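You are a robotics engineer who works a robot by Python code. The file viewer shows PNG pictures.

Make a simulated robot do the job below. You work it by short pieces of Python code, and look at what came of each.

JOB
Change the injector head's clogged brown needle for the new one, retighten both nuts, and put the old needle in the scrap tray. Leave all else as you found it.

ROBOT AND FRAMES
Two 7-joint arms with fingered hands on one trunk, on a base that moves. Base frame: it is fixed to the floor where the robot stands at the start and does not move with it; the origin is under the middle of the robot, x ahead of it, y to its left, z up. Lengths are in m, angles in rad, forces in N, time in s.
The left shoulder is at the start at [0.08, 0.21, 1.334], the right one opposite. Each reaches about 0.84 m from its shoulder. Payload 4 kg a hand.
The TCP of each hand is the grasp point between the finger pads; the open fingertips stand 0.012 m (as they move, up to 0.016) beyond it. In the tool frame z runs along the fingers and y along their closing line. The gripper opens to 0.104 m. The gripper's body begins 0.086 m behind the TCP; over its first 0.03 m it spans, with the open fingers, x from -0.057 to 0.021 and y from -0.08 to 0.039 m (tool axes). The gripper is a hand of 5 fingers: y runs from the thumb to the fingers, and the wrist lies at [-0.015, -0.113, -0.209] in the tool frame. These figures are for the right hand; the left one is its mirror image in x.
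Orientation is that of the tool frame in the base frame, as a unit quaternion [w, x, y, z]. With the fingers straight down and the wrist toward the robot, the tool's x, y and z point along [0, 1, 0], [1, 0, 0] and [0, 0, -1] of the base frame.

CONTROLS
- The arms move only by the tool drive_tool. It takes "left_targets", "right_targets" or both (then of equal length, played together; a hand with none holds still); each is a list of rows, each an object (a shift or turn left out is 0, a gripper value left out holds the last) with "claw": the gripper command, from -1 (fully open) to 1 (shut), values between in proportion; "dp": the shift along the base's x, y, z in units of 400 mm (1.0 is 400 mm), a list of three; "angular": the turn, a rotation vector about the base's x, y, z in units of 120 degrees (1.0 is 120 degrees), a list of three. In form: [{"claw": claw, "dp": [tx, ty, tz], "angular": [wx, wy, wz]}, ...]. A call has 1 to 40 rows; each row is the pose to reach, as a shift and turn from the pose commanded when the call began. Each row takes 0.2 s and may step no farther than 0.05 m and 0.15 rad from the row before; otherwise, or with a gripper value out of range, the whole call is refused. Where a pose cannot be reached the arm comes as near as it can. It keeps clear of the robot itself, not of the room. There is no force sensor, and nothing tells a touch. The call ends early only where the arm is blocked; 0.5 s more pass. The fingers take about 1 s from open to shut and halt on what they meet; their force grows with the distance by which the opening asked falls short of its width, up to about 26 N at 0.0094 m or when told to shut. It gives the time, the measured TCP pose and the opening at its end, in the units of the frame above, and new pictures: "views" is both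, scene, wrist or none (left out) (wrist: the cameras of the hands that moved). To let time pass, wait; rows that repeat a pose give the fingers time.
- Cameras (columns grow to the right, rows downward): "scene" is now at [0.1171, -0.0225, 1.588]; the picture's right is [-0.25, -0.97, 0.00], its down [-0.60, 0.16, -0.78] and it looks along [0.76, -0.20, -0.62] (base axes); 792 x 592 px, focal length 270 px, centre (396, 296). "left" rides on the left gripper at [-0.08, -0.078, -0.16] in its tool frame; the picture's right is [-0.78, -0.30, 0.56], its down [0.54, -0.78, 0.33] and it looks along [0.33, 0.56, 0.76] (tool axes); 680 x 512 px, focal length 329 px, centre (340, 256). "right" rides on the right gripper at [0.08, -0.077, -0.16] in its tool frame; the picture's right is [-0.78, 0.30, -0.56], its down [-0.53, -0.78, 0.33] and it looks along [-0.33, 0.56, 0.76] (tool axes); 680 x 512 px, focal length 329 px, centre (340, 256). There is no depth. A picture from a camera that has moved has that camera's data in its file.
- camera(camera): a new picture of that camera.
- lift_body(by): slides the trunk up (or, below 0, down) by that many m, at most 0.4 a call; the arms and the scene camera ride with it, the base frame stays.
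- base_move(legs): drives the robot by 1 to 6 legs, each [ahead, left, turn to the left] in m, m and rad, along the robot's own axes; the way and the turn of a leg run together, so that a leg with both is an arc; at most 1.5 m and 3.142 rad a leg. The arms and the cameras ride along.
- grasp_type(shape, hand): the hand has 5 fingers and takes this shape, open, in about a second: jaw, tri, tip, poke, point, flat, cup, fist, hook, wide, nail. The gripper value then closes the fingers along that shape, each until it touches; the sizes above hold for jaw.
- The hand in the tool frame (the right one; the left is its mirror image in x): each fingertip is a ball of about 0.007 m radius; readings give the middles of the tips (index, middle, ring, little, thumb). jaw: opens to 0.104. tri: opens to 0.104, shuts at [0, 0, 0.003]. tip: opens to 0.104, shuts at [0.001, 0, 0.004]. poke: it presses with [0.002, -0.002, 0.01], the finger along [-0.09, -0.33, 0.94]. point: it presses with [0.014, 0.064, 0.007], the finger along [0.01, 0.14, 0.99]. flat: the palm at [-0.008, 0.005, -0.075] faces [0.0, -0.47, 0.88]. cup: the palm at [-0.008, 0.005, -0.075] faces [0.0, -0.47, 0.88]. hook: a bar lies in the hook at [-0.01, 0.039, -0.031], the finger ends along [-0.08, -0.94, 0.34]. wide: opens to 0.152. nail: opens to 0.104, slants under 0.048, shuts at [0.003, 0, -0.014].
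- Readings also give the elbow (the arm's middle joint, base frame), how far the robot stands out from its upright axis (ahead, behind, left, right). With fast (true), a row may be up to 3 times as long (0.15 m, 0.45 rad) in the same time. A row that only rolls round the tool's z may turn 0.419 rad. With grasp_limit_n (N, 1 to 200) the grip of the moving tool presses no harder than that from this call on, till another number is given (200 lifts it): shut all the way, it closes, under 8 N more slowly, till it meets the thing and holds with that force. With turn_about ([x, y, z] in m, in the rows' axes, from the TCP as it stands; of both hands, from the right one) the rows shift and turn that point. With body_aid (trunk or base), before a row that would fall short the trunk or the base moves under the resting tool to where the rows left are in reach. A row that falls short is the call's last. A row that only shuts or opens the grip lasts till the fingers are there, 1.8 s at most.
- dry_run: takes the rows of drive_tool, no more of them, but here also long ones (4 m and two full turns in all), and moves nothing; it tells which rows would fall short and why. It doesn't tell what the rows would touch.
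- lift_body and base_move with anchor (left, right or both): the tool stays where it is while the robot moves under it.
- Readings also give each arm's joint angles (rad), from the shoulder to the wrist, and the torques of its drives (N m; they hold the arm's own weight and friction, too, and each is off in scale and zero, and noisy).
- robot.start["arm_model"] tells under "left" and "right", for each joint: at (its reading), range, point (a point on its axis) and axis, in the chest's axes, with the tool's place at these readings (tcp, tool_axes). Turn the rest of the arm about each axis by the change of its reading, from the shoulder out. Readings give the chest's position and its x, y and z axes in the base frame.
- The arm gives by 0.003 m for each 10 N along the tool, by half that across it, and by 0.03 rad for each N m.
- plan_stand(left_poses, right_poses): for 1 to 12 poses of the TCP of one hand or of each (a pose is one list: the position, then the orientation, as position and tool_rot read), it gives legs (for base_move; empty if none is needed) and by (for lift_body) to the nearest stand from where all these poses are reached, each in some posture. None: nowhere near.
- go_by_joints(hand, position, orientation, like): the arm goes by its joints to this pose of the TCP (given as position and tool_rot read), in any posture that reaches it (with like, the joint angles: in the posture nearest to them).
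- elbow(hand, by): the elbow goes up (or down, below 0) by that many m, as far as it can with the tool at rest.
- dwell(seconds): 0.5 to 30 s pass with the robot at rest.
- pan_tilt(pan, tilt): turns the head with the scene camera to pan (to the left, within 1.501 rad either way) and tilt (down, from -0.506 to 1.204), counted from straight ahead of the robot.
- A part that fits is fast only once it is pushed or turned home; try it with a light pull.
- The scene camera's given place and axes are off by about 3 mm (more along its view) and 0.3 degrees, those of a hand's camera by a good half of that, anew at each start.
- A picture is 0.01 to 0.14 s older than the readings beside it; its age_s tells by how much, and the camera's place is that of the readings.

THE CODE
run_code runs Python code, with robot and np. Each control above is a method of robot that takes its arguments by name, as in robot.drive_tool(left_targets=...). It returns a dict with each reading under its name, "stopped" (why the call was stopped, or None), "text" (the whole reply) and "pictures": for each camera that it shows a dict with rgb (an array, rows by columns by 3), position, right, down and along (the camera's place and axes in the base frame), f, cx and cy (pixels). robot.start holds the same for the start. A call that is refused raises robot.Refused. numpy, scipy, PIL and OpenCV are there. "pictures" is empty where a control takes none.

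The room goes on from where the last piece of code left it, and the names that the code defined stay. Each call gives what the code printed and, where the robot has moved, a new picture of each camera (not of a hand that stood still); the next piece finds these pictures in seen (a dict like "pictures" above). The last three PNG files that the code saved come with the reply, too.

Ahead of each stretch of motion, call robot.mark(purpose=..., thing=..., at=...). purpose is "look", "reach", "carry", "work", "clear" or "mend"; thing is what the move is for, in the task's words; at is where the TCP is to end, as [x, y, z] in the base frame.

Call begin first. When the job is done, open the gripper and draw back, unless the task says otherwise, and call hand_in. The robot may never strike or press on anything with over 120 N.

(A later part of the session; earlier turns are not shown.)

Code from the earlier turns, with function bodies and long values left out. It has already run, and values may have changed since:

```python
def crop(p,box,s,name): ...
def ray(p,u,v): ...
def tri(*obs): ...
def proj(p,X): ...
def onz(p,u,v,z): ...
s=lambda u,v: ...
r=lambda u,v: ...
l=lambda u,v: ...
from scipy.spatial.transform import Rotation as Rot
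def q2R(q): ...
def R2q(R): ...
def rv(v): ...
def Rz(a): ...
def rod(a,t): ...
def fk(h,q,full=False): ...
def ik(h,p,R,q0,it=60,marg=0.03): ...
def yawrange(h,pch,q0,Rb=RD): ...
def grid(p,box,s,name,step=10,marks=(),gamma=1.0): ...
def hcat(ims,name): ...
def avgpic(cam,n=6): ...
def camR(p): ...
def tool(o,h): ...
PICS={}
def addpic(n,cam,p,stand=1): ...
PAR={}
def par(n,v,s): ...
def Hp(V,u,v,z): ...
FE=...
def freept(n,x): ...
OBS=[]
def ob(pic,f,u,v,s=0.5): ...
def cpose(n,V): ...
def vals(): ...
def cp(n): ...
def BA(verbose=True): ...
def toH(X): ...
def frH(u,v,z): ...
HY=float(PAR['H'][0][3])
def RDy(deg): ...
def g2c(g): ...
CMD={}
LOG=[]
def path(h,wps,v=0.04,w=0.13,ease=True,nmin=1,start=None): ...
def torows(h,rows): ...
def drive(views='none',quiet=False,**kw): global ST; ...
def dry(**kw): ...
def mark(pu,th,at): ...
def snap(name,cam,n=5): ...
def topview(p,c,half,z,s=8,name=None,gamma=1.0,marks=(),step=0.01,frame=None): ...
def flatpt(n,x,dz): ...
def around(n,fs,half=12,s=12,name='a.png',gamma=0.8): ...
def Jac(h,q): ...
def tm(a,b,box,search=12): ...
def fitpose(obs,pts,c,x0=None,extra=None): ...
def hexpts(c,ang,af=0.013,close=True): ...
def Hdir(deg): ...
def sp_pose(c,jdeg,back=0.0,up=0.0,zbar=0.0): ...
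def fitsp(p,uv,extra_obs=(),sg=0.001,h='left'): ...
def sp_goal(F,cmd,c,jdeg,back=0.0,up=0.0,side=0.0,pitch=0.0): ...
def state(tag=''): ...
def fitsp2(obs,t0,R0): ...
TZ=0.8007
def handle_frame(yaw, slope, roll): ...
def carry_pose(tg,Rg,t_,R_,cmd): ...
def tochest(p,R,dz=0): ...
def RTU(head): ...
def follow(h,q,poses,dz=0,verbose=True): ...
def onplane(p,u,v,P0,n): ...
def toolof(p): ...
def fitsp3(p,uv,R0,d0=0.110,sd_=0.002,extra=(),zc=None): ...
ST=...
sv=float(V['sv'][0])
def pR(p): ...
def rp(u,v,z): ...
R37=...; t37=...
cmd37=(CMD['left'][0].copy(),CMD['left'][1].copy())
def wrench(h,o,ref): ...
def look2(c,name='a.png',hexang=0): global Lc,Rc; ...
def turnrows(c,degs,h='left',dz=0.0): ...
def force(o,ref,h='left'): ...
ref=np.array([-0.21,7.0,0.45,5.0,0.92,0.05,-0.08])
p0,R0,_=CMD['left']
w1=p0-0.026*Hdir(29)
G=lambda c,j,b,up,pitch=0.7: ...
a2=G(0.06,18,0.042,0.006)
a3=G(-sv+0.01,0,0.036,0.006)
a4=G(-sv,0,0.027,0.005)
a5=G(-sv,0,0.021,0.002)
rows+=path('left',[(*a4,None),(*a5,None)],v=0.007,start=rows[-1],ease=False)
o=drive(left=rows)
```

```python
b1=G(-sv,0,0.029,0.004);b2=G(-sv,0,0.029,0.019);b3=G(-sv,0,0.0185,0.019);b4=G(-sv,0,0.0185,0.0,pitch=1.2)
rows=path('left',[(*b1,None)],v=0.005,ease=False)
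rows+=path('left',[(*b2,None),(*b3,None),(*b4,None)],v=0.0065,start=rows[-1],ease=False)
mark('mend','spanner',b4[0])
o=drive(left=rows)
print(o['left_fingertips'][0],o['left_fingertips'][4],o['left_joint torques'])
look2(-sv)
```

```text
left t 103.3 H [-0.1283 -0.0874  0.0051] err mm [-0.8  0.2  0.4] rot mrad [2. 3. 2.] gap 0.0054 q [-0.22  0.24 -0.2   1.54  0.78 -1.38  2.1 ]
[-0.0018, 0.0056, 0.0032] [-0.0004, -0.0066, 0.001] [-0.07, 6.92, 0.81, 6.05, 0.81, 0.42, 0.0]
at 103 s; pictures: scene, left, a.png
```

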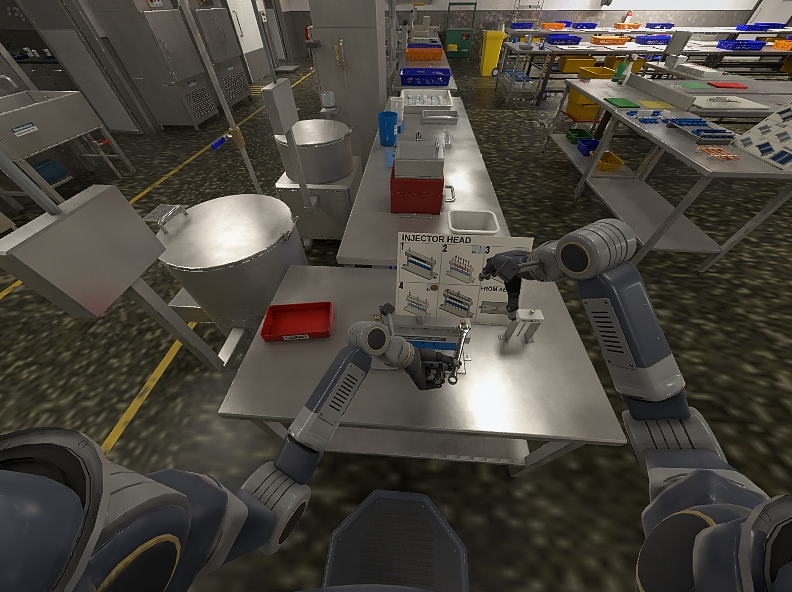

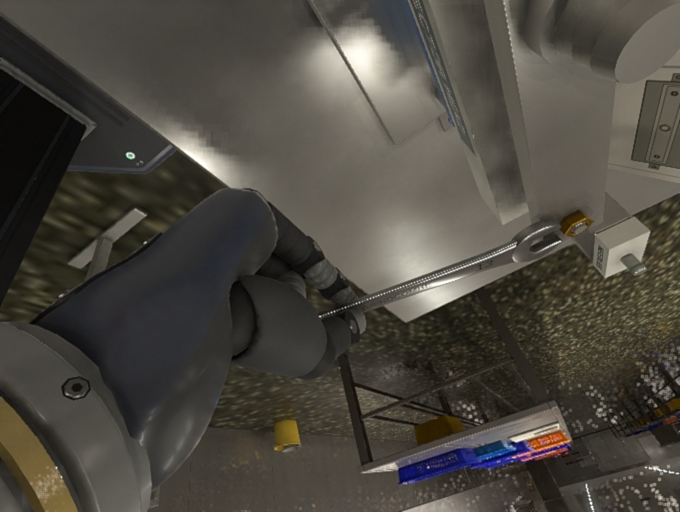

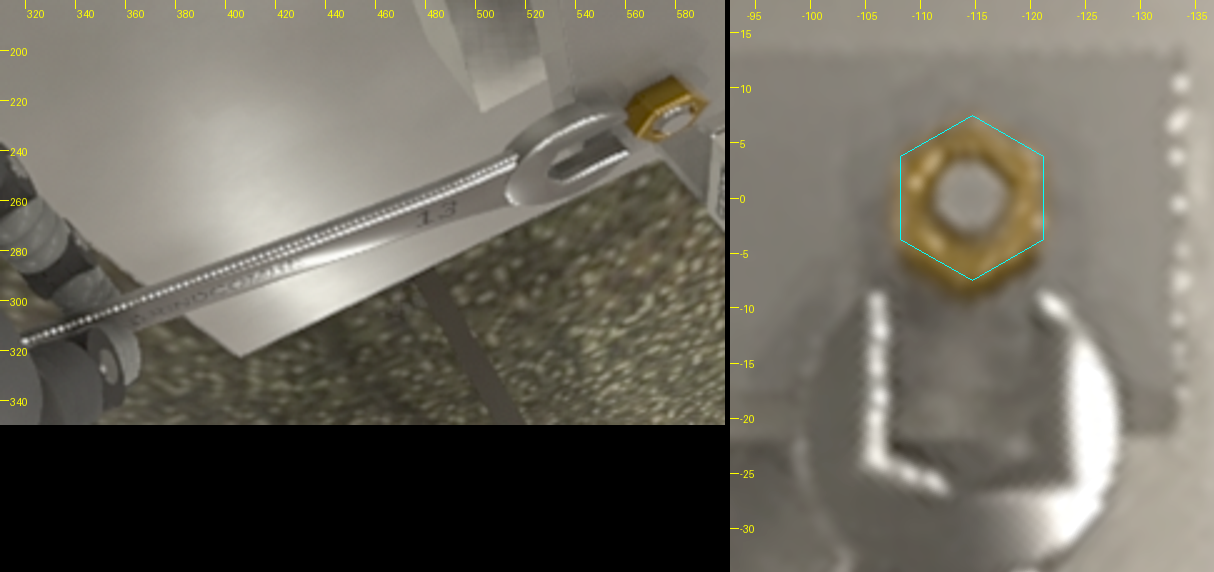

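```python
refR=np.array(ST['left_joint torques'])
rows=[(*G(-sv-0.0009,0,b,0.0,1.0),1.0) for b in(0.016,0.012,0.008,0.004,0.0015,0.0005)]
mark('work','right nut',rows[-1][0])
o=drive(left=rows)
print(o['left_fingertips'][0],o['left_fingertips'][4],o['left_joint torques'],force(o,refR))
look2(-sv)
```

```text
left t 104.8 H [-0.1106 -0.0881  0.0038] err mm [-1.1  0.3 -0.5] rot mrad [ 4. -2.  2.] gap 0.0054 q [-0.22  0.3  -0.2   1.48  0.79 -1.37  2.08]
[-0.0018, 0.0056, 0.0032] [-0.0004, -0.0066, 0.001] [-0.29, 8.72, 1.14, 6.2, 0.8, 0.61, 0.01] [ 1.  -0.7  0.6]
at 105 s; pictures: scene, left, a.png
```

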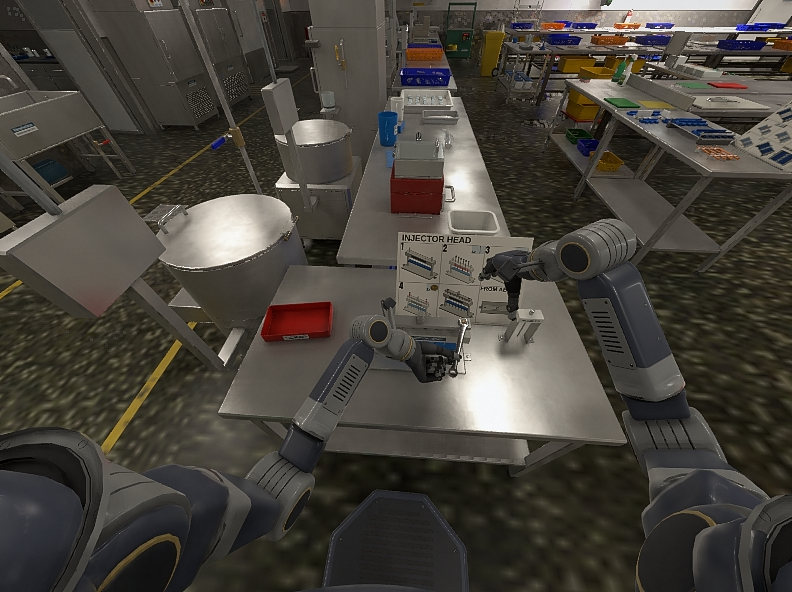

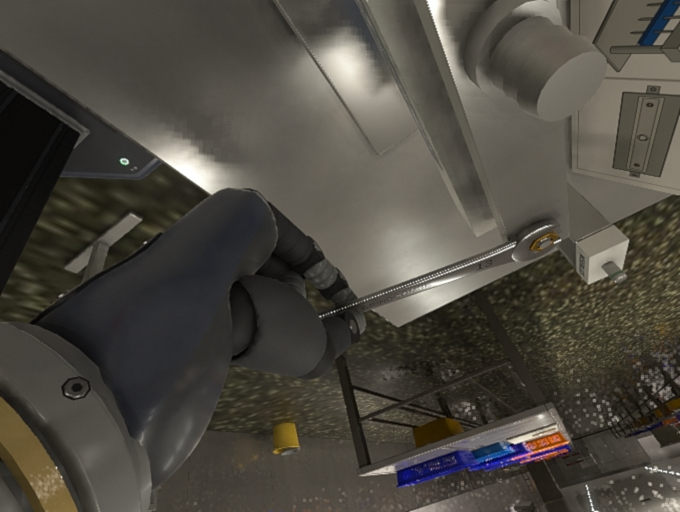

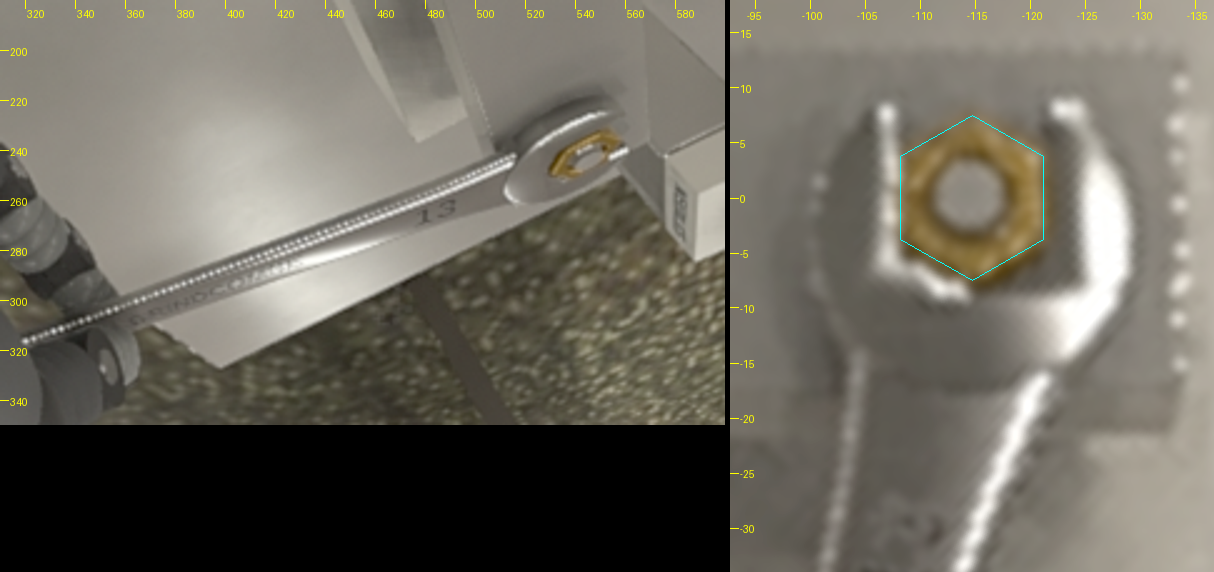

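```python
ims=[];tot=0;refR=np.array(ST['left_joint torques'])
for d in(6.5,2.5,2.5,3):
    o=drive(left=turnrows(-sv,list(np.linspace(0,d,int(np.ceil(d/3))+1)[1:])),quiet=True);tot+=d
    print(tot,o['left_joint torques'],force(o,refR),(Rz(-HY)@(LOG[-1][4]-LOG[-1][2])*1e3).round(1),o['left_fingertips'][0],o['left_fingertips'][4])
    Rc=snap('tmpR','right',4);PICS.pop('tmpR')
    ims.append(topview(pR(Rc),(-0.003,-sv),(0.018,0.016),0.0065,10,None,0.7,marks=[hexpts((0,-sv),0)],step=0.005))
hcat(ims,'a.png')
```

```text
6.5 [0.27, 8.76, 2.06, 6.33, 0.61, 1.03, 0.02] [1.7 0.4 0.2] [-0.8  0.9  1.3] [-0.0018, 0.0056, 0.0032] [-0.0004, -0.0066, 0.001]
9.0 [0.28, 8.95, 1.06, 5.93, 0.7, 0.89, -0.05] [ 1.2 -0.6 -0.2] [-0.4  1.3  0.8] [-0.0018, 0.0056, 0.0032] [-0.0004, -0.0066, 0.001]
11.5 [0.16, 7.47, 1.44, 6.57, 0.61, 0.76, 0.0] [0.2 1.1 0. ] [-1.1  0.7  1.3] [-0.0018, 0.0056, 0.0032] [-0.0004, -0.0066, 0.001]
14.5 [-0.16, 7.54, 1.25, 5.99, 0.55, 0.77, -0.1] [ 0.7 -0.3 -0.9] [-0.5  1.2  0.4] [-0.0018, 0.0056, 0.0032] [-0.0011, -0.0054, 0.0005]
at 107 s; pictures: scene, left, a.png
```

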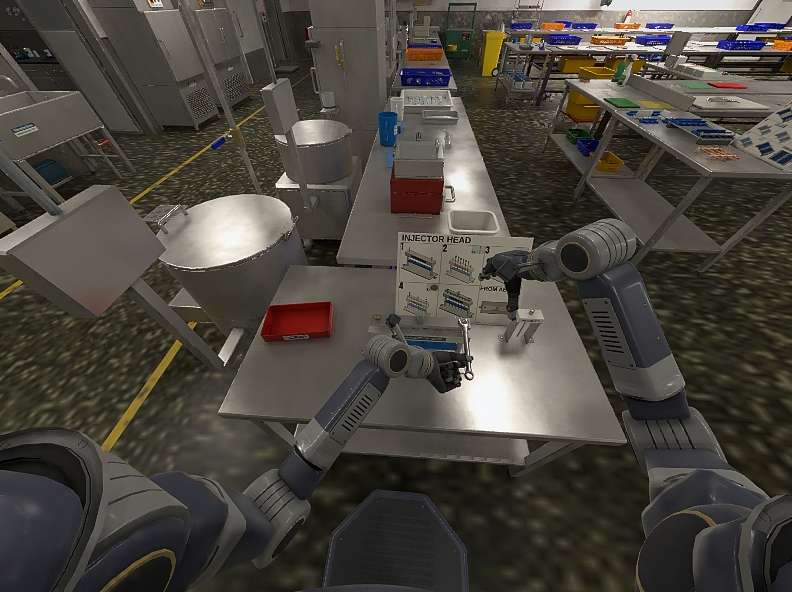

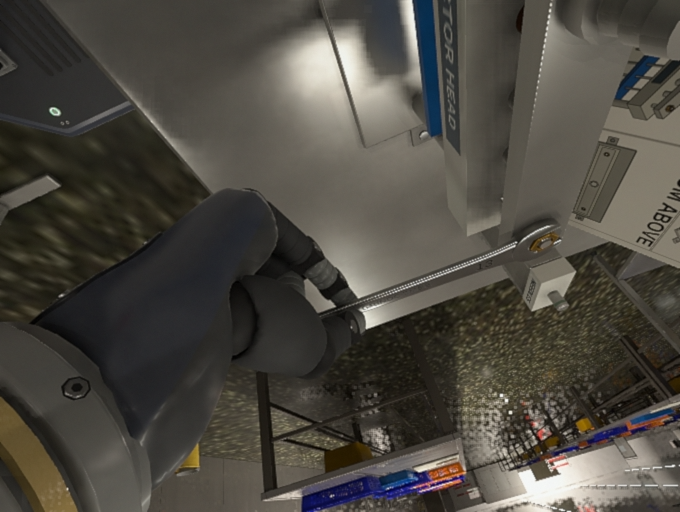

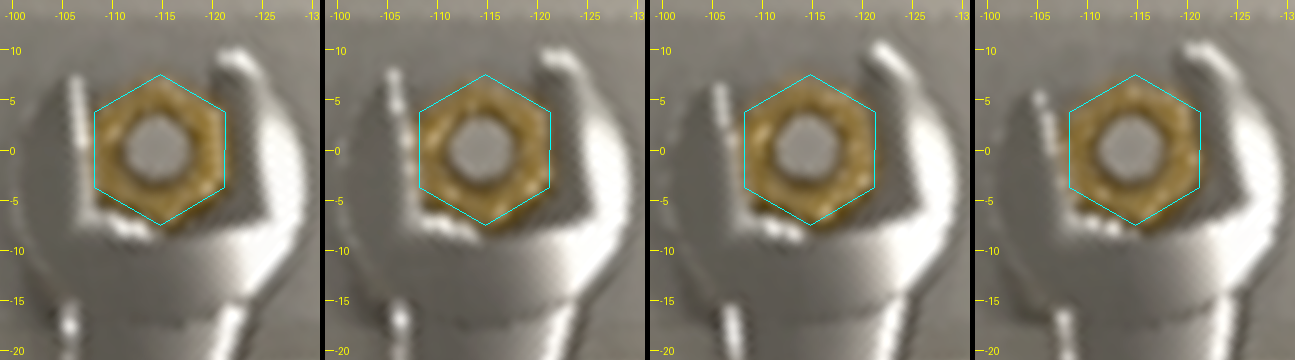

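```python
ims=[]
for d in(4,8):
    o=drive(left=turnrows(-sv,list(np.linspace(0,d,int(np.ceil(d/3))+1)[1:])),quiet=True);tot+=d
    print(tot,o['left_joint torques'],force(o,refR),(Rz(-HY)@(LOG[-1][4]-LOG[-1][2])*1e3).round(1),o['left_fingertips'][0],o['left_fingertips'][4])
    Rc=snap('tmpR','right',5);PICS.pop('tmpR')
    ims.append(topview(pR(Rc),(-0.003,-sv),(0.018,0.016),0.0065,13,None,0.7,step=0.005))
ims.append(topview(pR(Rc),(-0.003,sv),(0.018,0.016),0.0065,13,None,0.7,step=0.005))
hcat(ims,'a.png')
```

```text
18.5 [0.19, 7.87, 1.64, 6.77, 0.42, 0.98, 0.03] [1.3 0.6 0. ] [-1.5  0.4  1.1] [-0.0018, 0.0056, 0.0032] [-0.0011, -0.0054, 0.0005]
26.5 [0.67, 8.81, 1.71, 6.21, -0.01, 1.07, -0.05] [ 3.7 -0.9 -0.9] [-2.  -0.4  0.2] [-0.0018, 0.0056, 0.0032] [-0.0011, -0.0054, 0.0005]
at 109 s; pictures: scene, left, a.png
```

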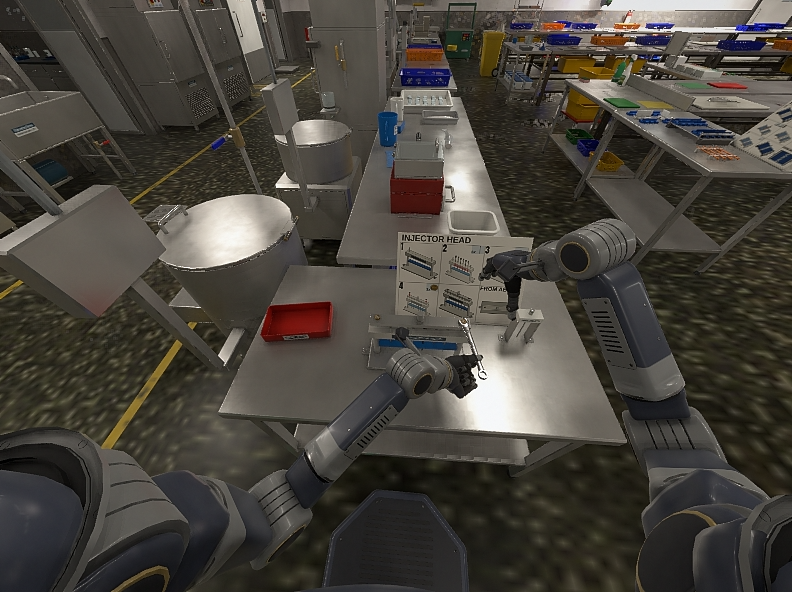

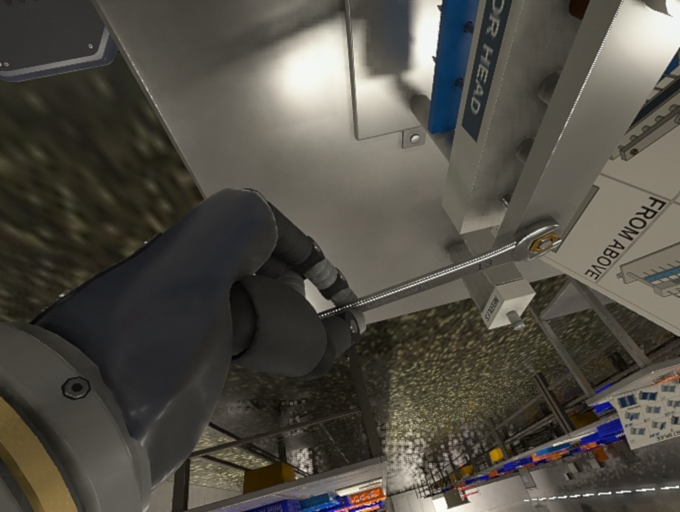

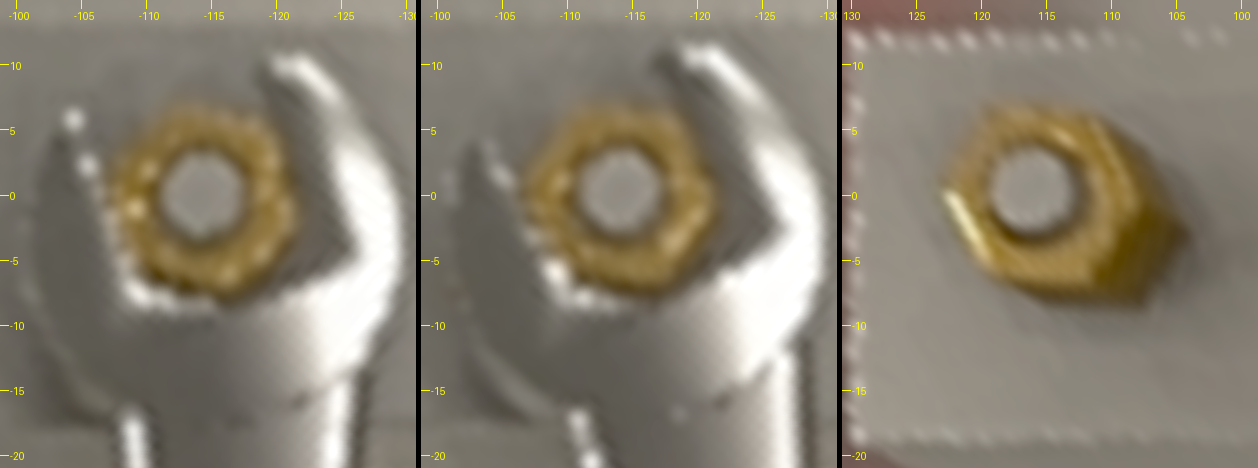

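```python
HZ=float(PAR['H'][0][2]);zt=TZ-HZ
Gp=lambda u,v,j,up,pitch=0.7:sp_goal((t37,R37),cmd37,(u,v),j,0,up,pitch=pitch)
p0,R0,_=CMD['left']
w1=p0-0.027*Hdir(25)+[0,0,0.001]
PARK=(-0.1275,0.30)
a2=Gp(-0.075,-0.05,20,0.0);a3=Gp(-0.115,0.22,15,-0.08);a4=Gp(PARK[0],PARK[1],15,zt+0.04);a5=Gp(PARK[0],PARK[1],15,zt+0.012,0.5)
rows=path('left',[(w1,None,None)],v=0.008,ease=False)
rows+=path('left',[(*a2,None),(*a3,None),(*a4,None)],v=0.03,w=0.06,start=rows[-1])
rows+=path('left',[(*a5,None)],v=0.008,start=rows[-1],ease=False)
dry(left=rows)
mark('carry','spanner',a5[0])
o=drive(left=rows)
print(o['left_fingertips'][0],o['left_fingertips'][4],o['left_joint torques'])
L40=snap('L40','left');S40=snap('S40','scene',3)
hcat([grid(L40,(300,180,610,380),3,None,20,gamma=0.65),grid(S40,(270,370,330,450),7,None,10,gamma=0.7)],'a.png')
```

```text
every row is in reach
left fingertips at the last pose, as now bent (base frame): [[0.63, 0.229, 0.81], [0.587, 0.273, 0.824], [0.569, 0.267, 0.827], [0.556, 0.265, 0.829], [0.629, 0.229, 0.823]]
left t 114.9 H [-0.2413  0.2987 -0.1649] err mm [-1.5  0.7  0.3] rot mrad [-1.  3.  5.] gap 0.0055 q [ 0.11  0.09  1.02  1.17  0.49 -1.83  0.79]
[-0.0018, 0.0056, 0.0032] [-0.0011, -0.0054, 0.0005] [0.13, 3.08, 0.02, 4.91, 0.71, -0.68, -0.12]
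at 115 s; pictures: scene, left, a.png
```

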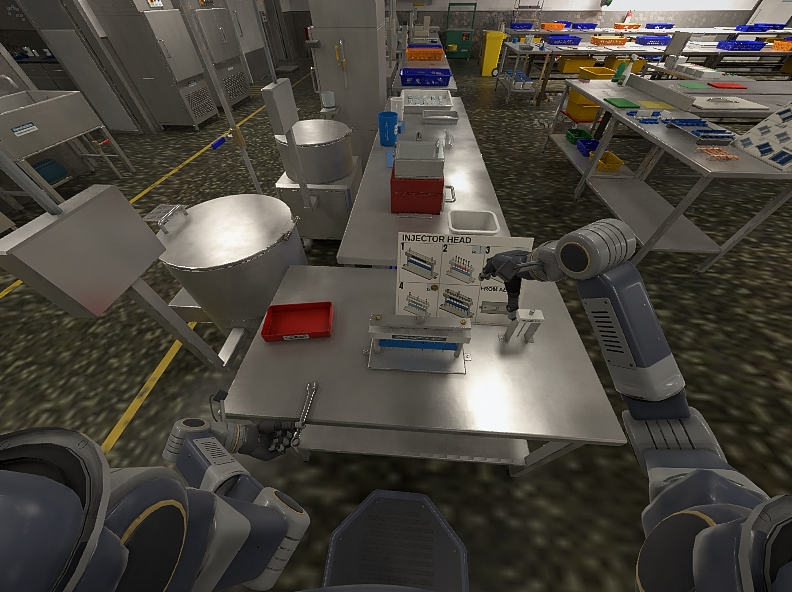

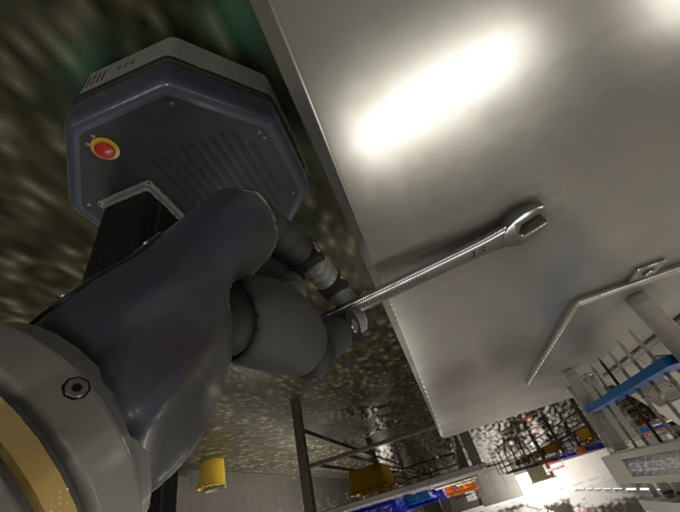

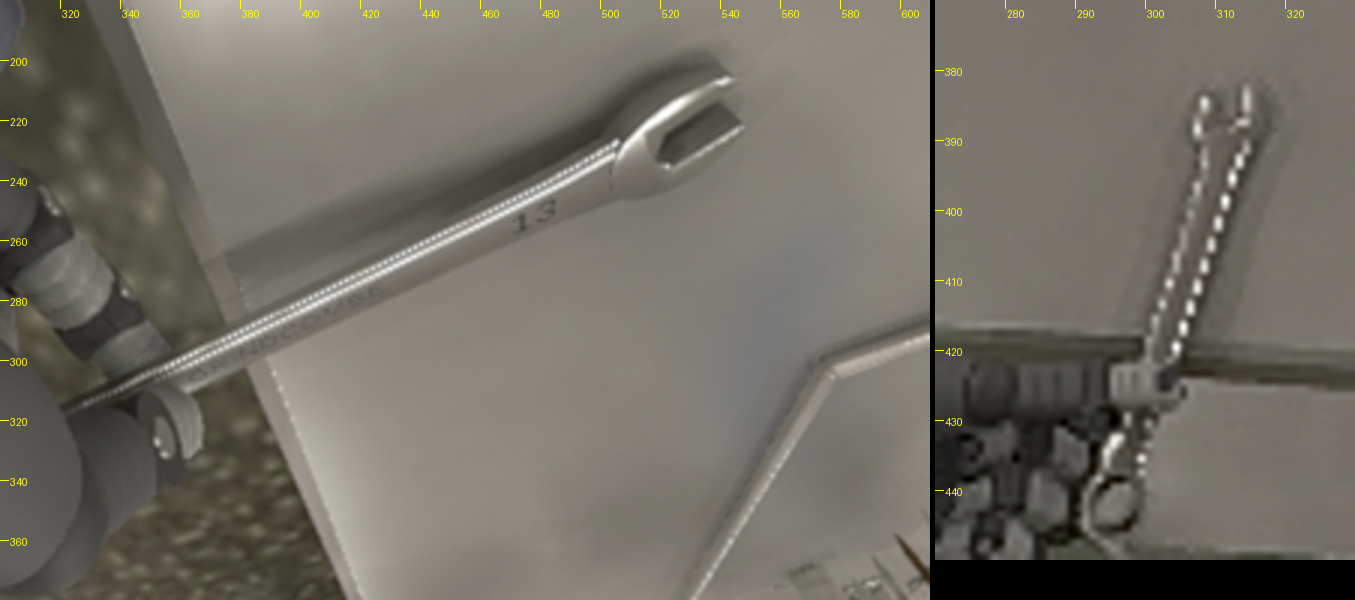

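```python
p0,R0,_=CMD['left'];pk=p0+[0,0,-0.0128]
PARKPOSE=(pk.copy(),R0.copy())
rows=path('left',[(pk,None,None)],v=0.004)
rows+=[(pk,R0,g2c(g)) for g in(0.005,0.009,0.014,0.02,0.028,0.034)]
mark('carry','spanner',pk)
o=drive(left=rows)
L41=snap('L41','left');S41=snap('S41','scene',3)
hcat([grid(L41,(300,180,610,380),3,None,20,gamma=0.65),grid(S41,(270,370,330,450),7,None,10,gamma=0.7)],'a.png')
print(o['left_fingertips'][0],o['left_fingertips'][4])
pn=frH(0,-sv,0.011)
for a,b in[(-126,114),(-96,144)]:
    print(a,b)
    dry(right=[(pn+[0,0,0.03],RDy(a/2),0.5),(pn+[0,0,0.03],RDy(a),0.5),(pn,RDy(a),0.5)]+[(pn,RDy(y),0.5) for y in np.arange(a+20,b+1,20)])
```

```text
left t 118.1 H [-0.2415  0.2992 -0.1774] err mm [-1.7  1.2  0.6] rot mrad [-1.  3.  8.] gap 0.0335 q [ 0.14  0.11  1.02  1.11  0.46 -1.79  0.76]
[0.0004, 0.0241, 0.0042] [0.0003, -0.0252, 0.003]
-126 114
every row is in reach
right fingertips at the last pose, as now bent (base frame): [[0.935, -0.053, 0.99], [0.947, -0.041, 0.989], [0.96, -0.03, 0.993], [0.972, -0.022, 1.012], [1.016, -0.137, 0.99]]
-96 144
every row is in reach
right fingertips at the last pose, as now bent (base frame): [[0.921, -0.08, 0.99], [0.925, -0.063, 0.989], [0.931, -0.047, 0.993], [0.937, -0.034, 1.012], [1.033, -0.112, 0.99]]
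at 118 s; pictures: scene, left, a.png
```

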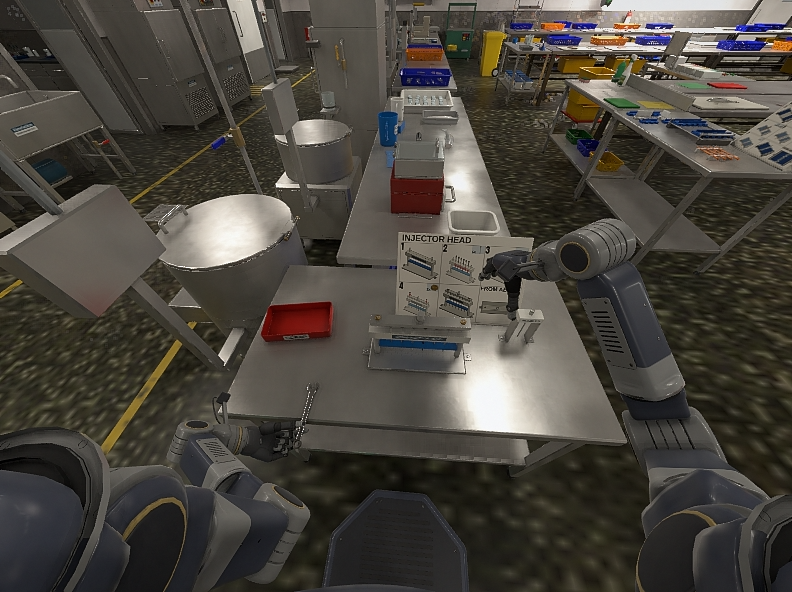

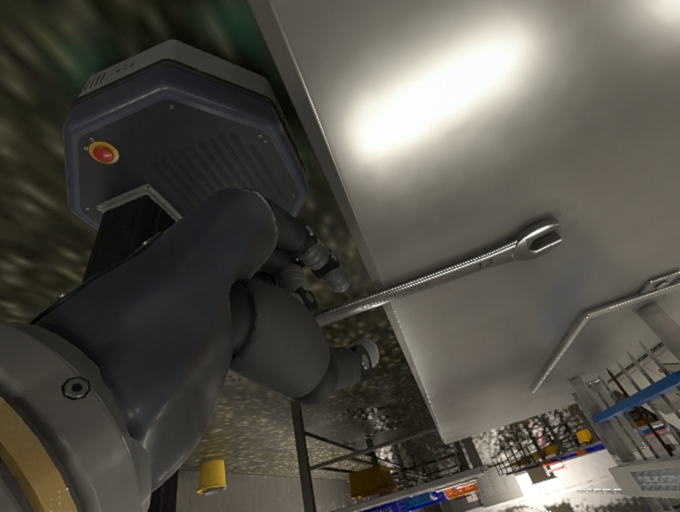

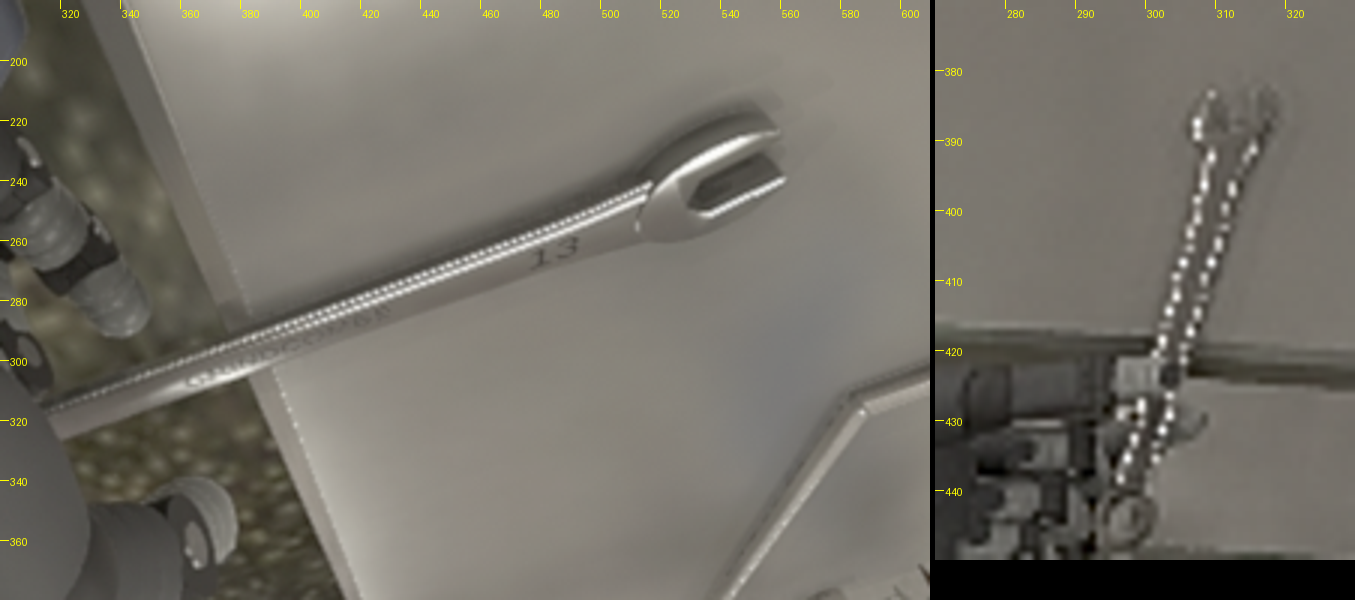

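```python
def resample(h,wps,n,start=None):
    # the same path in exactly n rows
    for k in np.linspace(1.0,0.1,200):
        r_=path(h,wps,v=0.045*k,w=0.14*k,start=start)
        if len(r_)>=n: return r_
    return r_
mark('reach','right nut',frH(0,-sv,0.011))
o=robot.grasp_type(shape='tip',hand='right');ST=o;CMD['right'][2]=-1.0
p0,R0,c0=CMD['left'];zh=R0[:,2]*[1,1,0];zh/=np.linalg.norm(zh)
l1=path('left',[(p0-0.04*zh,None,None)],v=0.015,ease=False)
lw=[(p0-0.045*zh+[0,0,0.08],None,None),(frH(-0.14,0.31,0.02),RDy(40),g2c(0.03)),(frH(-0.06,0.27,0.06),RDy(-20),g2c(0.03))]
l2=path('left',lw,v=0.04,w=0.14,start=l1[-1])
lrows=l1+l2
rrows=resample('right',[(frH(-0.01,-0.135,0.09),RDy(-55),g2c(0.05)),(frH(0,-sv,0.030),RDy(-126),g2c(0.028))],len(lrows))
n=max(len(lrows),len(rrows));print(len(lrows),len(rrows))
dry(left=lrows+[lrows[-1]]*(n-len(lrows)),right=rrows+[rrows[-1]]*(n-len(rrows)))
_=follow('left',np.array(ST['left_joint angles']),[(a,b) for a,b,_ in lrows[::3]])
```

```text
27 27
every row is in reach
left fingertips at the last pose, as now bent (base frame): [[0.831, 0.255, 1.038], [0.804, 0.265, 1.089], [0.802, 0.282, 1.098], [0.801, 0.293, 1.104], [0.783, 0.257, 1.039]]
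right fingertips at the last pose, as now bent (base frame): [[0.96, -0.148, 1.009], [0.97, -0.087, 1.057], [0.956, -0.078, 1.064], [0.945, -0.072, 1.069], [0.996, -0.037, 1.009]]
[-0.244  0.311 -0.178] [ 0.21  0.16  1.04  1.08  0.37 -1.82  0.7 ] 0.0 elbow [ 0.12  0.2  -0.3 ]
[-0.253  0.337 -0.156] [ 0.33  0.22  1.04  1.11  0.26 -1.92  0.64] 0.0 elbow [ 0.14  0.21 -0.29]
[-0.241  0.337 -0.085] [ 1.42  0.11 -0.45  1.48  0.62 -1.98  0.91] 0.0001 elbow [ 0.07  0.23 -0.3 ]
[-0.216  0.33  -0.058] [ 1.33  0.09 -0.56  1.73  0.45 -1.91  0.85] 0.0 elbow [ 0.07  0.22 -0.3 ]
[-0.19   0.323 -0.032] [ 1.21  0.09 -0.69  1.93  0.23 -1.84  0.79] 0.0 elbow [ 0.07  0.23 -0.3 ]
[-0.164  0.317 -0.005] [ 1.09  0.09 -0.84  2.05 -0.05 -1.74  0.71] 0.0 elbow [ 0.07  0.23 -0.3 ]
[-0.138  0.309  0.021] [ 1.    0.06 -0.98  2.1  -0.34 -1.61  0.57] 0.0 elbow [ 0.07  0.22 -0.3 ]
[-0.107  0.293  0.037] [ 1.02  0.22 -0.94  2.06  0.03 -1.56  0.26] 0.0 elbow [ 0.09  0.26 -0.3 ]
[-0.075  0.278  0.052] [ 1.    0.43 -0.91  1.94  0.43 -1.53 -0.02] 0.0 elbow [ 0.13  0.32 -0.28]
at 119 s; pictures: scene
```

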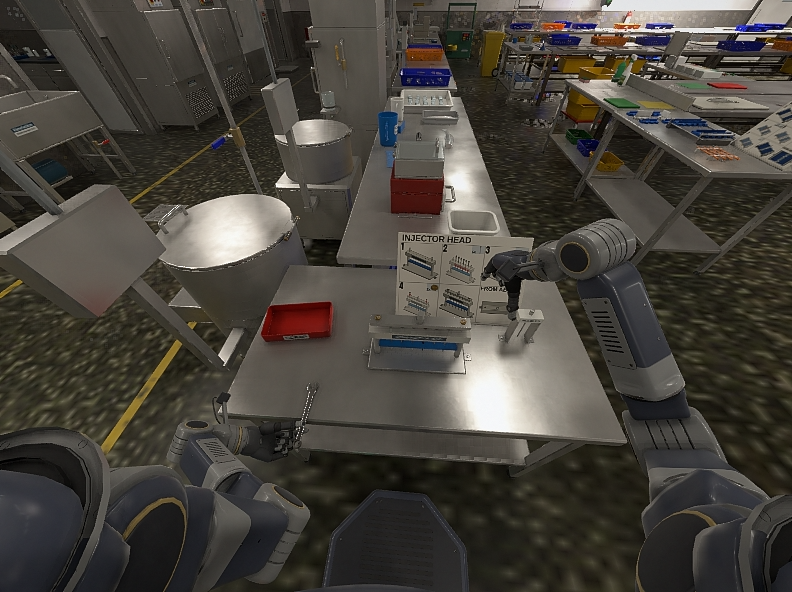

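```python
o=drive(left=lrows,right=rrows)
print(o['right_fingertips'])
R7=snap('R7','right');L42=snap('L42','left')
pr=cp('R7');tp,tR=tool(ST,'right')
tips=[tp+tR@np.array(ST['right_fingertips'][i]) for i in(0,4)]
grid(R7,(260,240,420,390),7,'a.png',10,gamma=0.7,marks=[proj(pr,x) for x in tips+[FE['nutR'](vals())]])
```

```text
left t 126.7 H [-0.0618  0.2715  0.062 ] err mm [-1.8  1.5  2. ] rot mrad [-3.  1.  1.] gap 0.0285 q [ 0.85  0.48 -0.71  1.87  0.56 -1.58 -0.24]
right t 126.7 H [-0.0021 -0.1122  0.0294] err mm [-2.1  2.5 -0.6] rot mrad [-4.  9.  1.] gap 0.0274 q [-0.02  1.36 -1.55  0.59  1.21 -2.02  2.77]
[[0.0006, 0.0209, 0.0037], [-0.0096, -0.004, -0.0465], [-0.0256, -0.0072, -0.055], [-0.0374, -0.008, -0.0617], [0.0003, -0.0217, 0.0022]]
at 127 s; pictures: scene, right, left, a.png
```

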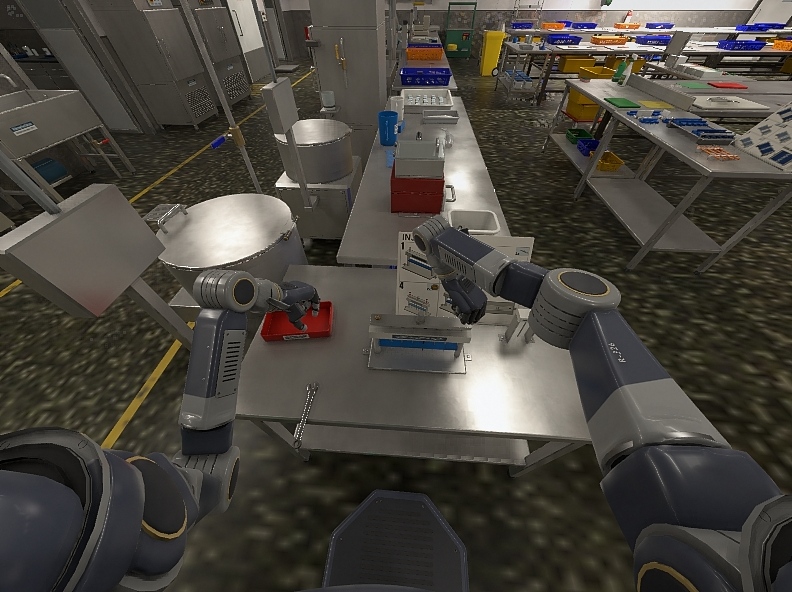

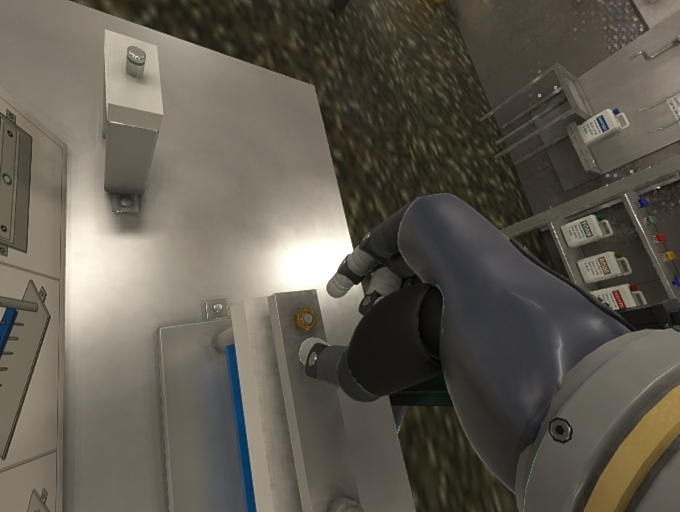

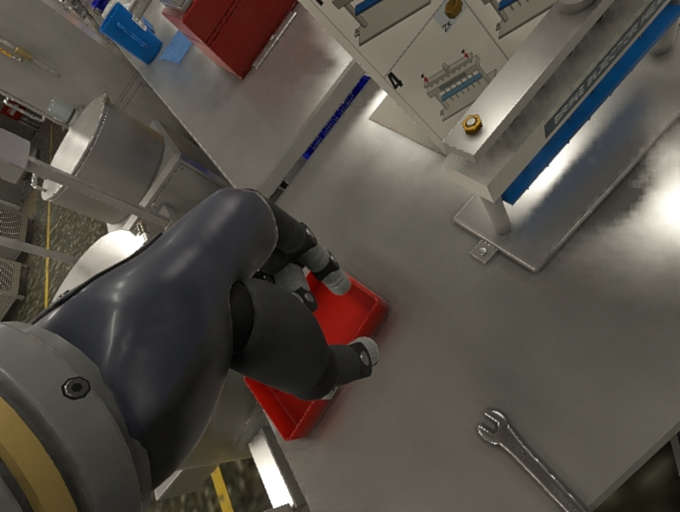

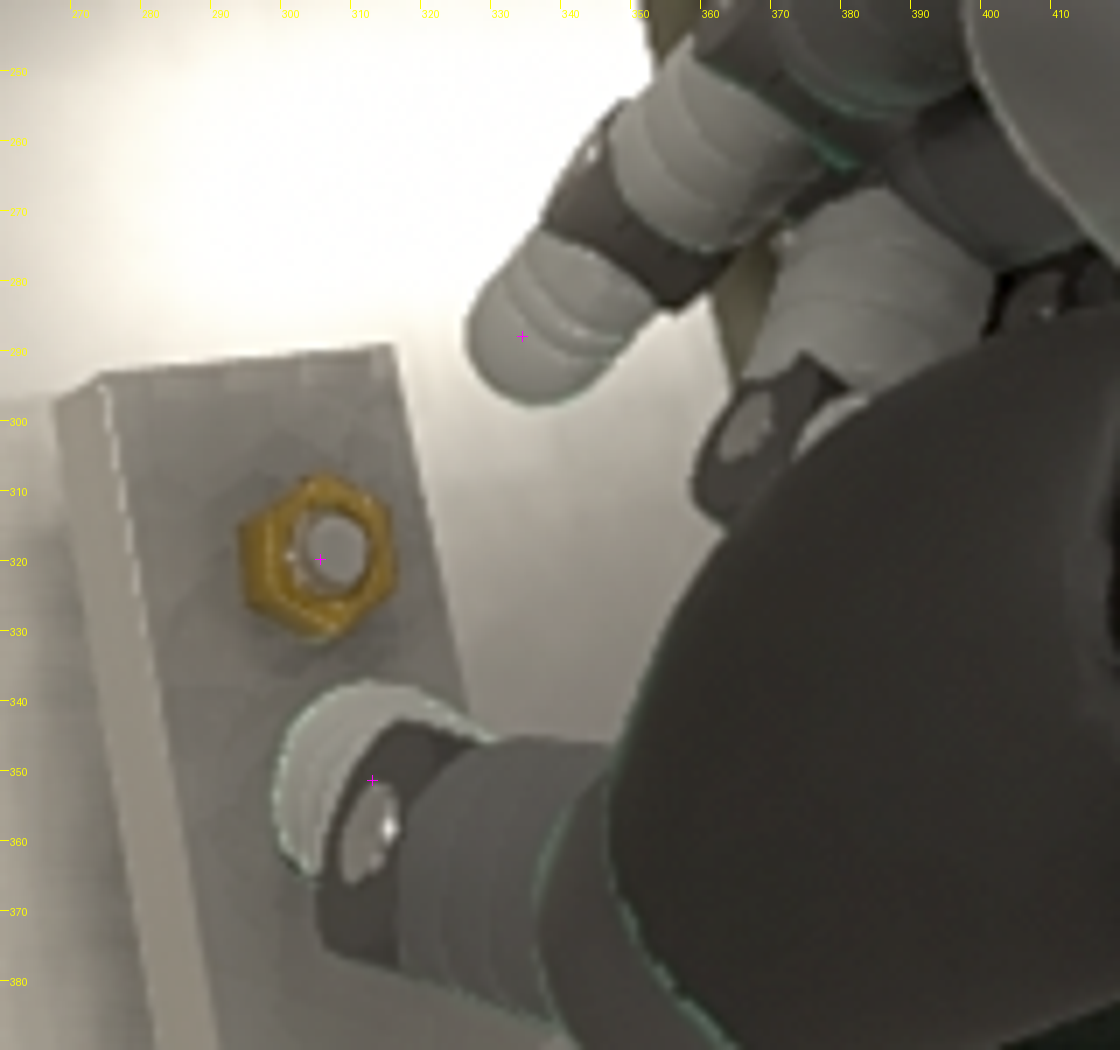

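```python
around('R7',['nutR','barTFR','barTBR','barBBR','plTBR','tabR','newtop'],10,9,'a.png')
around('L42',['nutL','barTBL','barTFL','plTFL','plTBL','tabL'],10,9,'b.png')
```

```text
nutR [305.8 319.9]
barTFR [314.8 290.8]
barTBR [273.5 294.9]
barBBR [267.  298.8]
plTBR [157.9 329.6]
tabR [216.5 308.4]
newtop [140.3  57. ]
nutL [468.9 124. ]
barTBL [439.7 143.6]
barTFL [470.1 157.3]
plTFL [532.9 271.4]
plTBL [452.4 220.7]
tabL [480.8 252.9]
at 127 s; pictures: a.png, b.png
```

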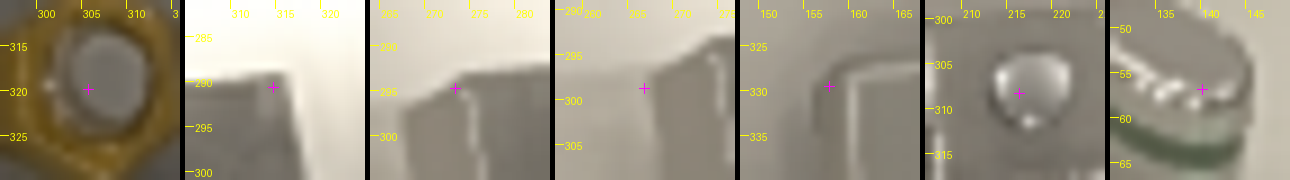

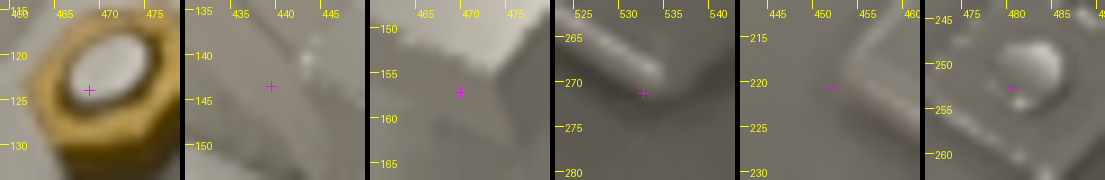

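```python
for h in('left','right'):
    D=[]
    for n,(cam,p,st) in PICS.items():
        if cam==h and 'tool' in p:
            t,R=p['tool'];D.append(np.r_[R.T@(p['position']-t),Rot.from_matrix(R.T@camR(p)).as_rotvec()])
    D=np.array(D);print(h,len(D),D.mean(0),D.std(0))
    if h=='left':
        RELm={'left':(D.mean(0)[:3],rv(D.mean(0)[3:]))}
        print([ (n,((p['tool'][1].T@(p['position']-p['tool'][0])-RELm['left'][0])*1e3).round(1)) for n,(cam,p,st) in PICS.items() if n in('L42','L36','L37')])
    else: print(D)
E=np.array([np.r_[Rz(-HY)@(l_[4]-l_[2]),Rz(-HY)@Rot.from_matrix(l_[5]@l_[3].T).as_rotvec()] for l_ in LOG if l_[0]=='left']);print(np.median(E,0),E.std(0))
for a in [('R7','nutR',307.8,318.3),('R7','barTFR',316.3,289),('R7','barTBR',274.3,293.3),('R7','barBBR',267.5,297.3),('R7','plTBR',160,328),('R7','tabR',218,307.3),('R7','newtop',136.3,52.5,1.0),
 ('L42','nutL',471.2,121.5),('L42','barTBL',443.4,140.3,1),('L42','barTFL',473.7,155,1),('L42','plTFL',534.2,268.8),('L42','plTBL',454.3,219),('L42','tabL',482.5,250.8)]: ob(*a)
V,sd=BA(False);sv=float(V['sv'][0])
for k in('H','c_left','c_right','sv','sz','tabz','n_L42','n_R7','p_newtop'):print(k,V[k],sd[k])
grid(R7,(95,20,175,130),8,'a.png',10,gamma=0.8)
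```

```text
left 37 [-0.0801 -0.0774 -0.1599 -0.6739 -0.6711 -2.5065] [0.0009 0.0008 0.0008 0.002  0.0019 0.0014]
[('L36', array([-0.5,  0.7, -0.4])), ('L37', array([ 1.6, -1. , -2.2])), ('L42', array([-0.8,  1.3,  0.9]))]
right 4 [ 0.0798 -0.0778 -0.1597 -0.6732  0.6724  2.5073] [0.0007 0.0005 0.001  0.0019 0.0016 0.0012]
[[ 0.0796 -0.0777 -0.1596 -0.6732  0.6743  2.5062]
 [ 0.0794 -0.0775 -0.1598 -0.6715  0.6733  2.5072]
 [ 0.081  -0.0787 -0.1584 -0.6764  0.6702  2.5065]
 [ 0.079  -0.0774 -0.1612 -0.6719  0.6717  2.5094]]
[-0.0012  0.0004  0.0008 -0.0008 -0.0006 -0.0003] [0.0009 0.0007 0.0011 0.003  0.0027 0.0035]
rms 0.6275195125959072 [('L0', 'barBFL', [0.1, 1.2]), ('R0', 'barTFR', [-1.3, -0.5]), ('L0', 'tabR', [-1.0, -0.4])]
H [0.9451 0.0155 0.9814 0.2983] [0.0005 0.0004 0.0006 0.0017]
c_left [-0.0008  0.002   0.0007 -0.0021  0.0029  0.0013] [0.0008 0.0006 0.0008 0.0011 0.0013 0.0013]
c_right [ 0.0016 -0.0001 -0.0011 -0.0022  0.0006 -0.0029] [0.0007 0.0006 0.0011 0.0017 0.0015 0.0016]
sv [0.1148] [0.0002]
sz [0.0072] [0.0002]
tabz [0.8031] [0.0023]
n_L42 [-0.0011  0.001   0.     -0.002  -0.001   0.0003] [0.0006 0.0006 0.0006 0.0016 0.0013 0.0014]
n_R7 [-0.0001  0.0003  0.0004 -0.0012 -0.0011 -0.    ] [0.0007 0.0006 0.0007 0.0015 0.0015 0.0014]
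p_newtop [ 1.1175 -0.2758  0.9534] [0.001  0.0012 0.0013]
at 127 s; pictures: a.png
```

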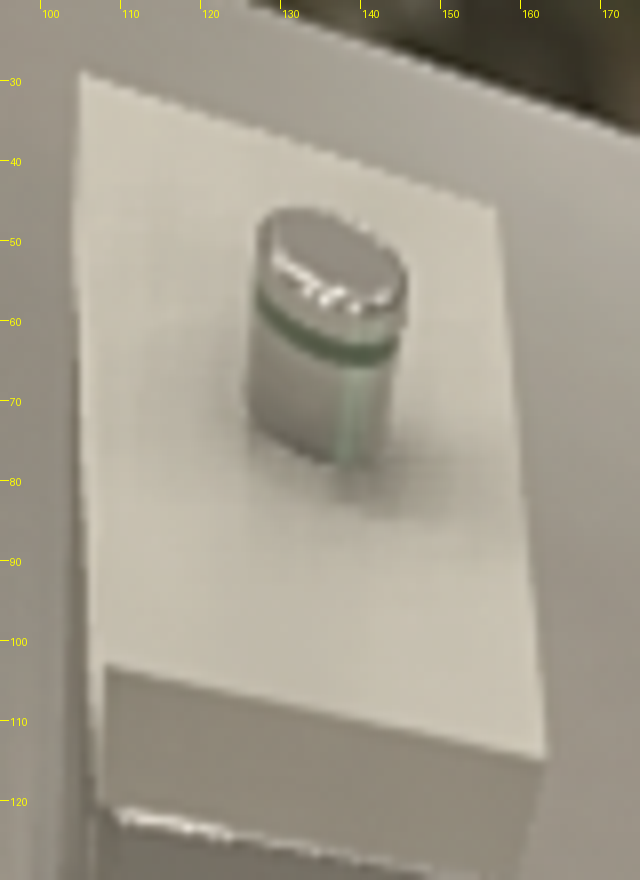

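```python
RELN={'left':(np.array([-0.0801,-0.0774,-0.1599]),rv([-0.6739,-0.6715,-2.5067])),'right':(np.array([0.0801,-0.0774,-0.1599]),rv([-0.6739,0.6715,2.5067]))}
def fuse(p,h):
    t,R=p['tool'];Rc=camR(p);R2_=R@RELN[h][1]
    Rm=rv(0.5*Rot.from_matrix(R2_@Rc.T).as_rotvec())@Rc
    tm_=0.5*(np.array(p['position'])+t+Rm@RELN[h][1].T@RELN[h][0])
    p.update(position=tm_,right=Rm[:,0],down=Rm[:,1],along=Rm[:,2],R=Rm,fused=True)
for n,(cam,p,st) in PICS.items():
    if 'tool' in p and not p.get('fused'): fuse(p,cam)
_snap=snap
def snap(name,cam,n=5):
    p=_snap(name,cam,n);PAR.pop('n_'+name,None)
    if cam!='scene': fuse(p,cam)
    return p
def truetool(n):
    h=PICS[n][0];V=vals();t,R=cpose(n,V);c=V['c_'+h]
    Rc=R@rv(c[3:]).T;tc=t-Rc@c[:3];Rt=Rc@RELN[h][1].T
    return tc-Rt@RELN[h][0],Rt
# drop pictures without observations from the fit
def prune():
    used={o_[0] for o_ in OBS}
    for n in list(PICS):
        if n not in used: PICS.pop(n);PAR.pop('n_'+n,None)
prune()
V,sd=BA(False);sv=float(V['sv'][0]);HZ=float(V['H'][2])
for k in('H','c_left','c_right','sv','p_newtop'):print(k,V[k],sd[k])
print(toH(truetool('R7')[0]),toH(R7['cmd'][0]))
OFF={'left':Rz(HY)@np.array([-0.0012,0.0004,0.0008]),'right':Rz(HY)@np.array([-0.0008,0.0012,0.0])}
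pn=frH(0,-sv,0.0108)-OFF['right']
mark('reach','right nut',pn)
o=drive(right=path('right',[(pn,None,g2c(0.024))],v=0.006))
print(o['right_fingertips'][0],o['right_fingertips'][4],o['right_joint torques'])
R8=snap('R8','right');pr=cp('R8');tp,tR=truetool('R8')
tips=[tp+tR@np.array(ST['right_fingertips'][i]) for i in(0,4)];print([toH(x) for x in tips])
grid(R8,(280,260,380,370),9,'a.png',10,gamma=0.7,marks=[proj(pr,x) for x in tips+[FE['nutR'](vals())]])
```

```text
rms 0.6277191467349681 [('L0', 'barBFL', [0.2, 1.2]), ('R0', 'barTFR', [-1.3, -0.4]), ('L0', 'tabR', [-1.1, -0.4])]
H [0.9454 0.0153 0.9816 0.2984] [0.0005 0.0004 0.0006 0.0017]
c_left [-0.0009  0.0019  0.0005 -0.0015  0.0031  0.0012] [0.0008 0.0006 0.0008 0.0011 0.0013 0.0013]
c_right [ 0.0018  0.     -0.0012 -0.0022  0.0007 -0.0028] [0.0007 0.0006 0.0011 0.0017 0.0015 0.0016]
sv [0.1148] [0.0002]
p_newtop [ 1.1178 -0.276   0.9535] [0.001  0.0012 0.0013]
[-0.0021 -0.1114  0.0292] [ 0.0002 -0.1144  0.0296]
right t 128.0 H [ 0.     -0.1144  0.0112] err mm [-0.8  1.6  0.4] rot mrad [-7.  8.  1.] gap 0.0245 q [-0.03  1.33 -1.56  0.55  1.19 -1.98  2.75]
[-0.0001, 0.02, 0.0044] [-0.0001, -0.0197, 0.0035] [0.13, 11.22, 1.6, -0.27, -0.08, -0.12, -0.13]
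[array([-0.0123, -0.1306,  0.0076]), array([ 0.0109, -0.0984,  0.0081])]
at 128 s; pictures: scene, right, a.png
```

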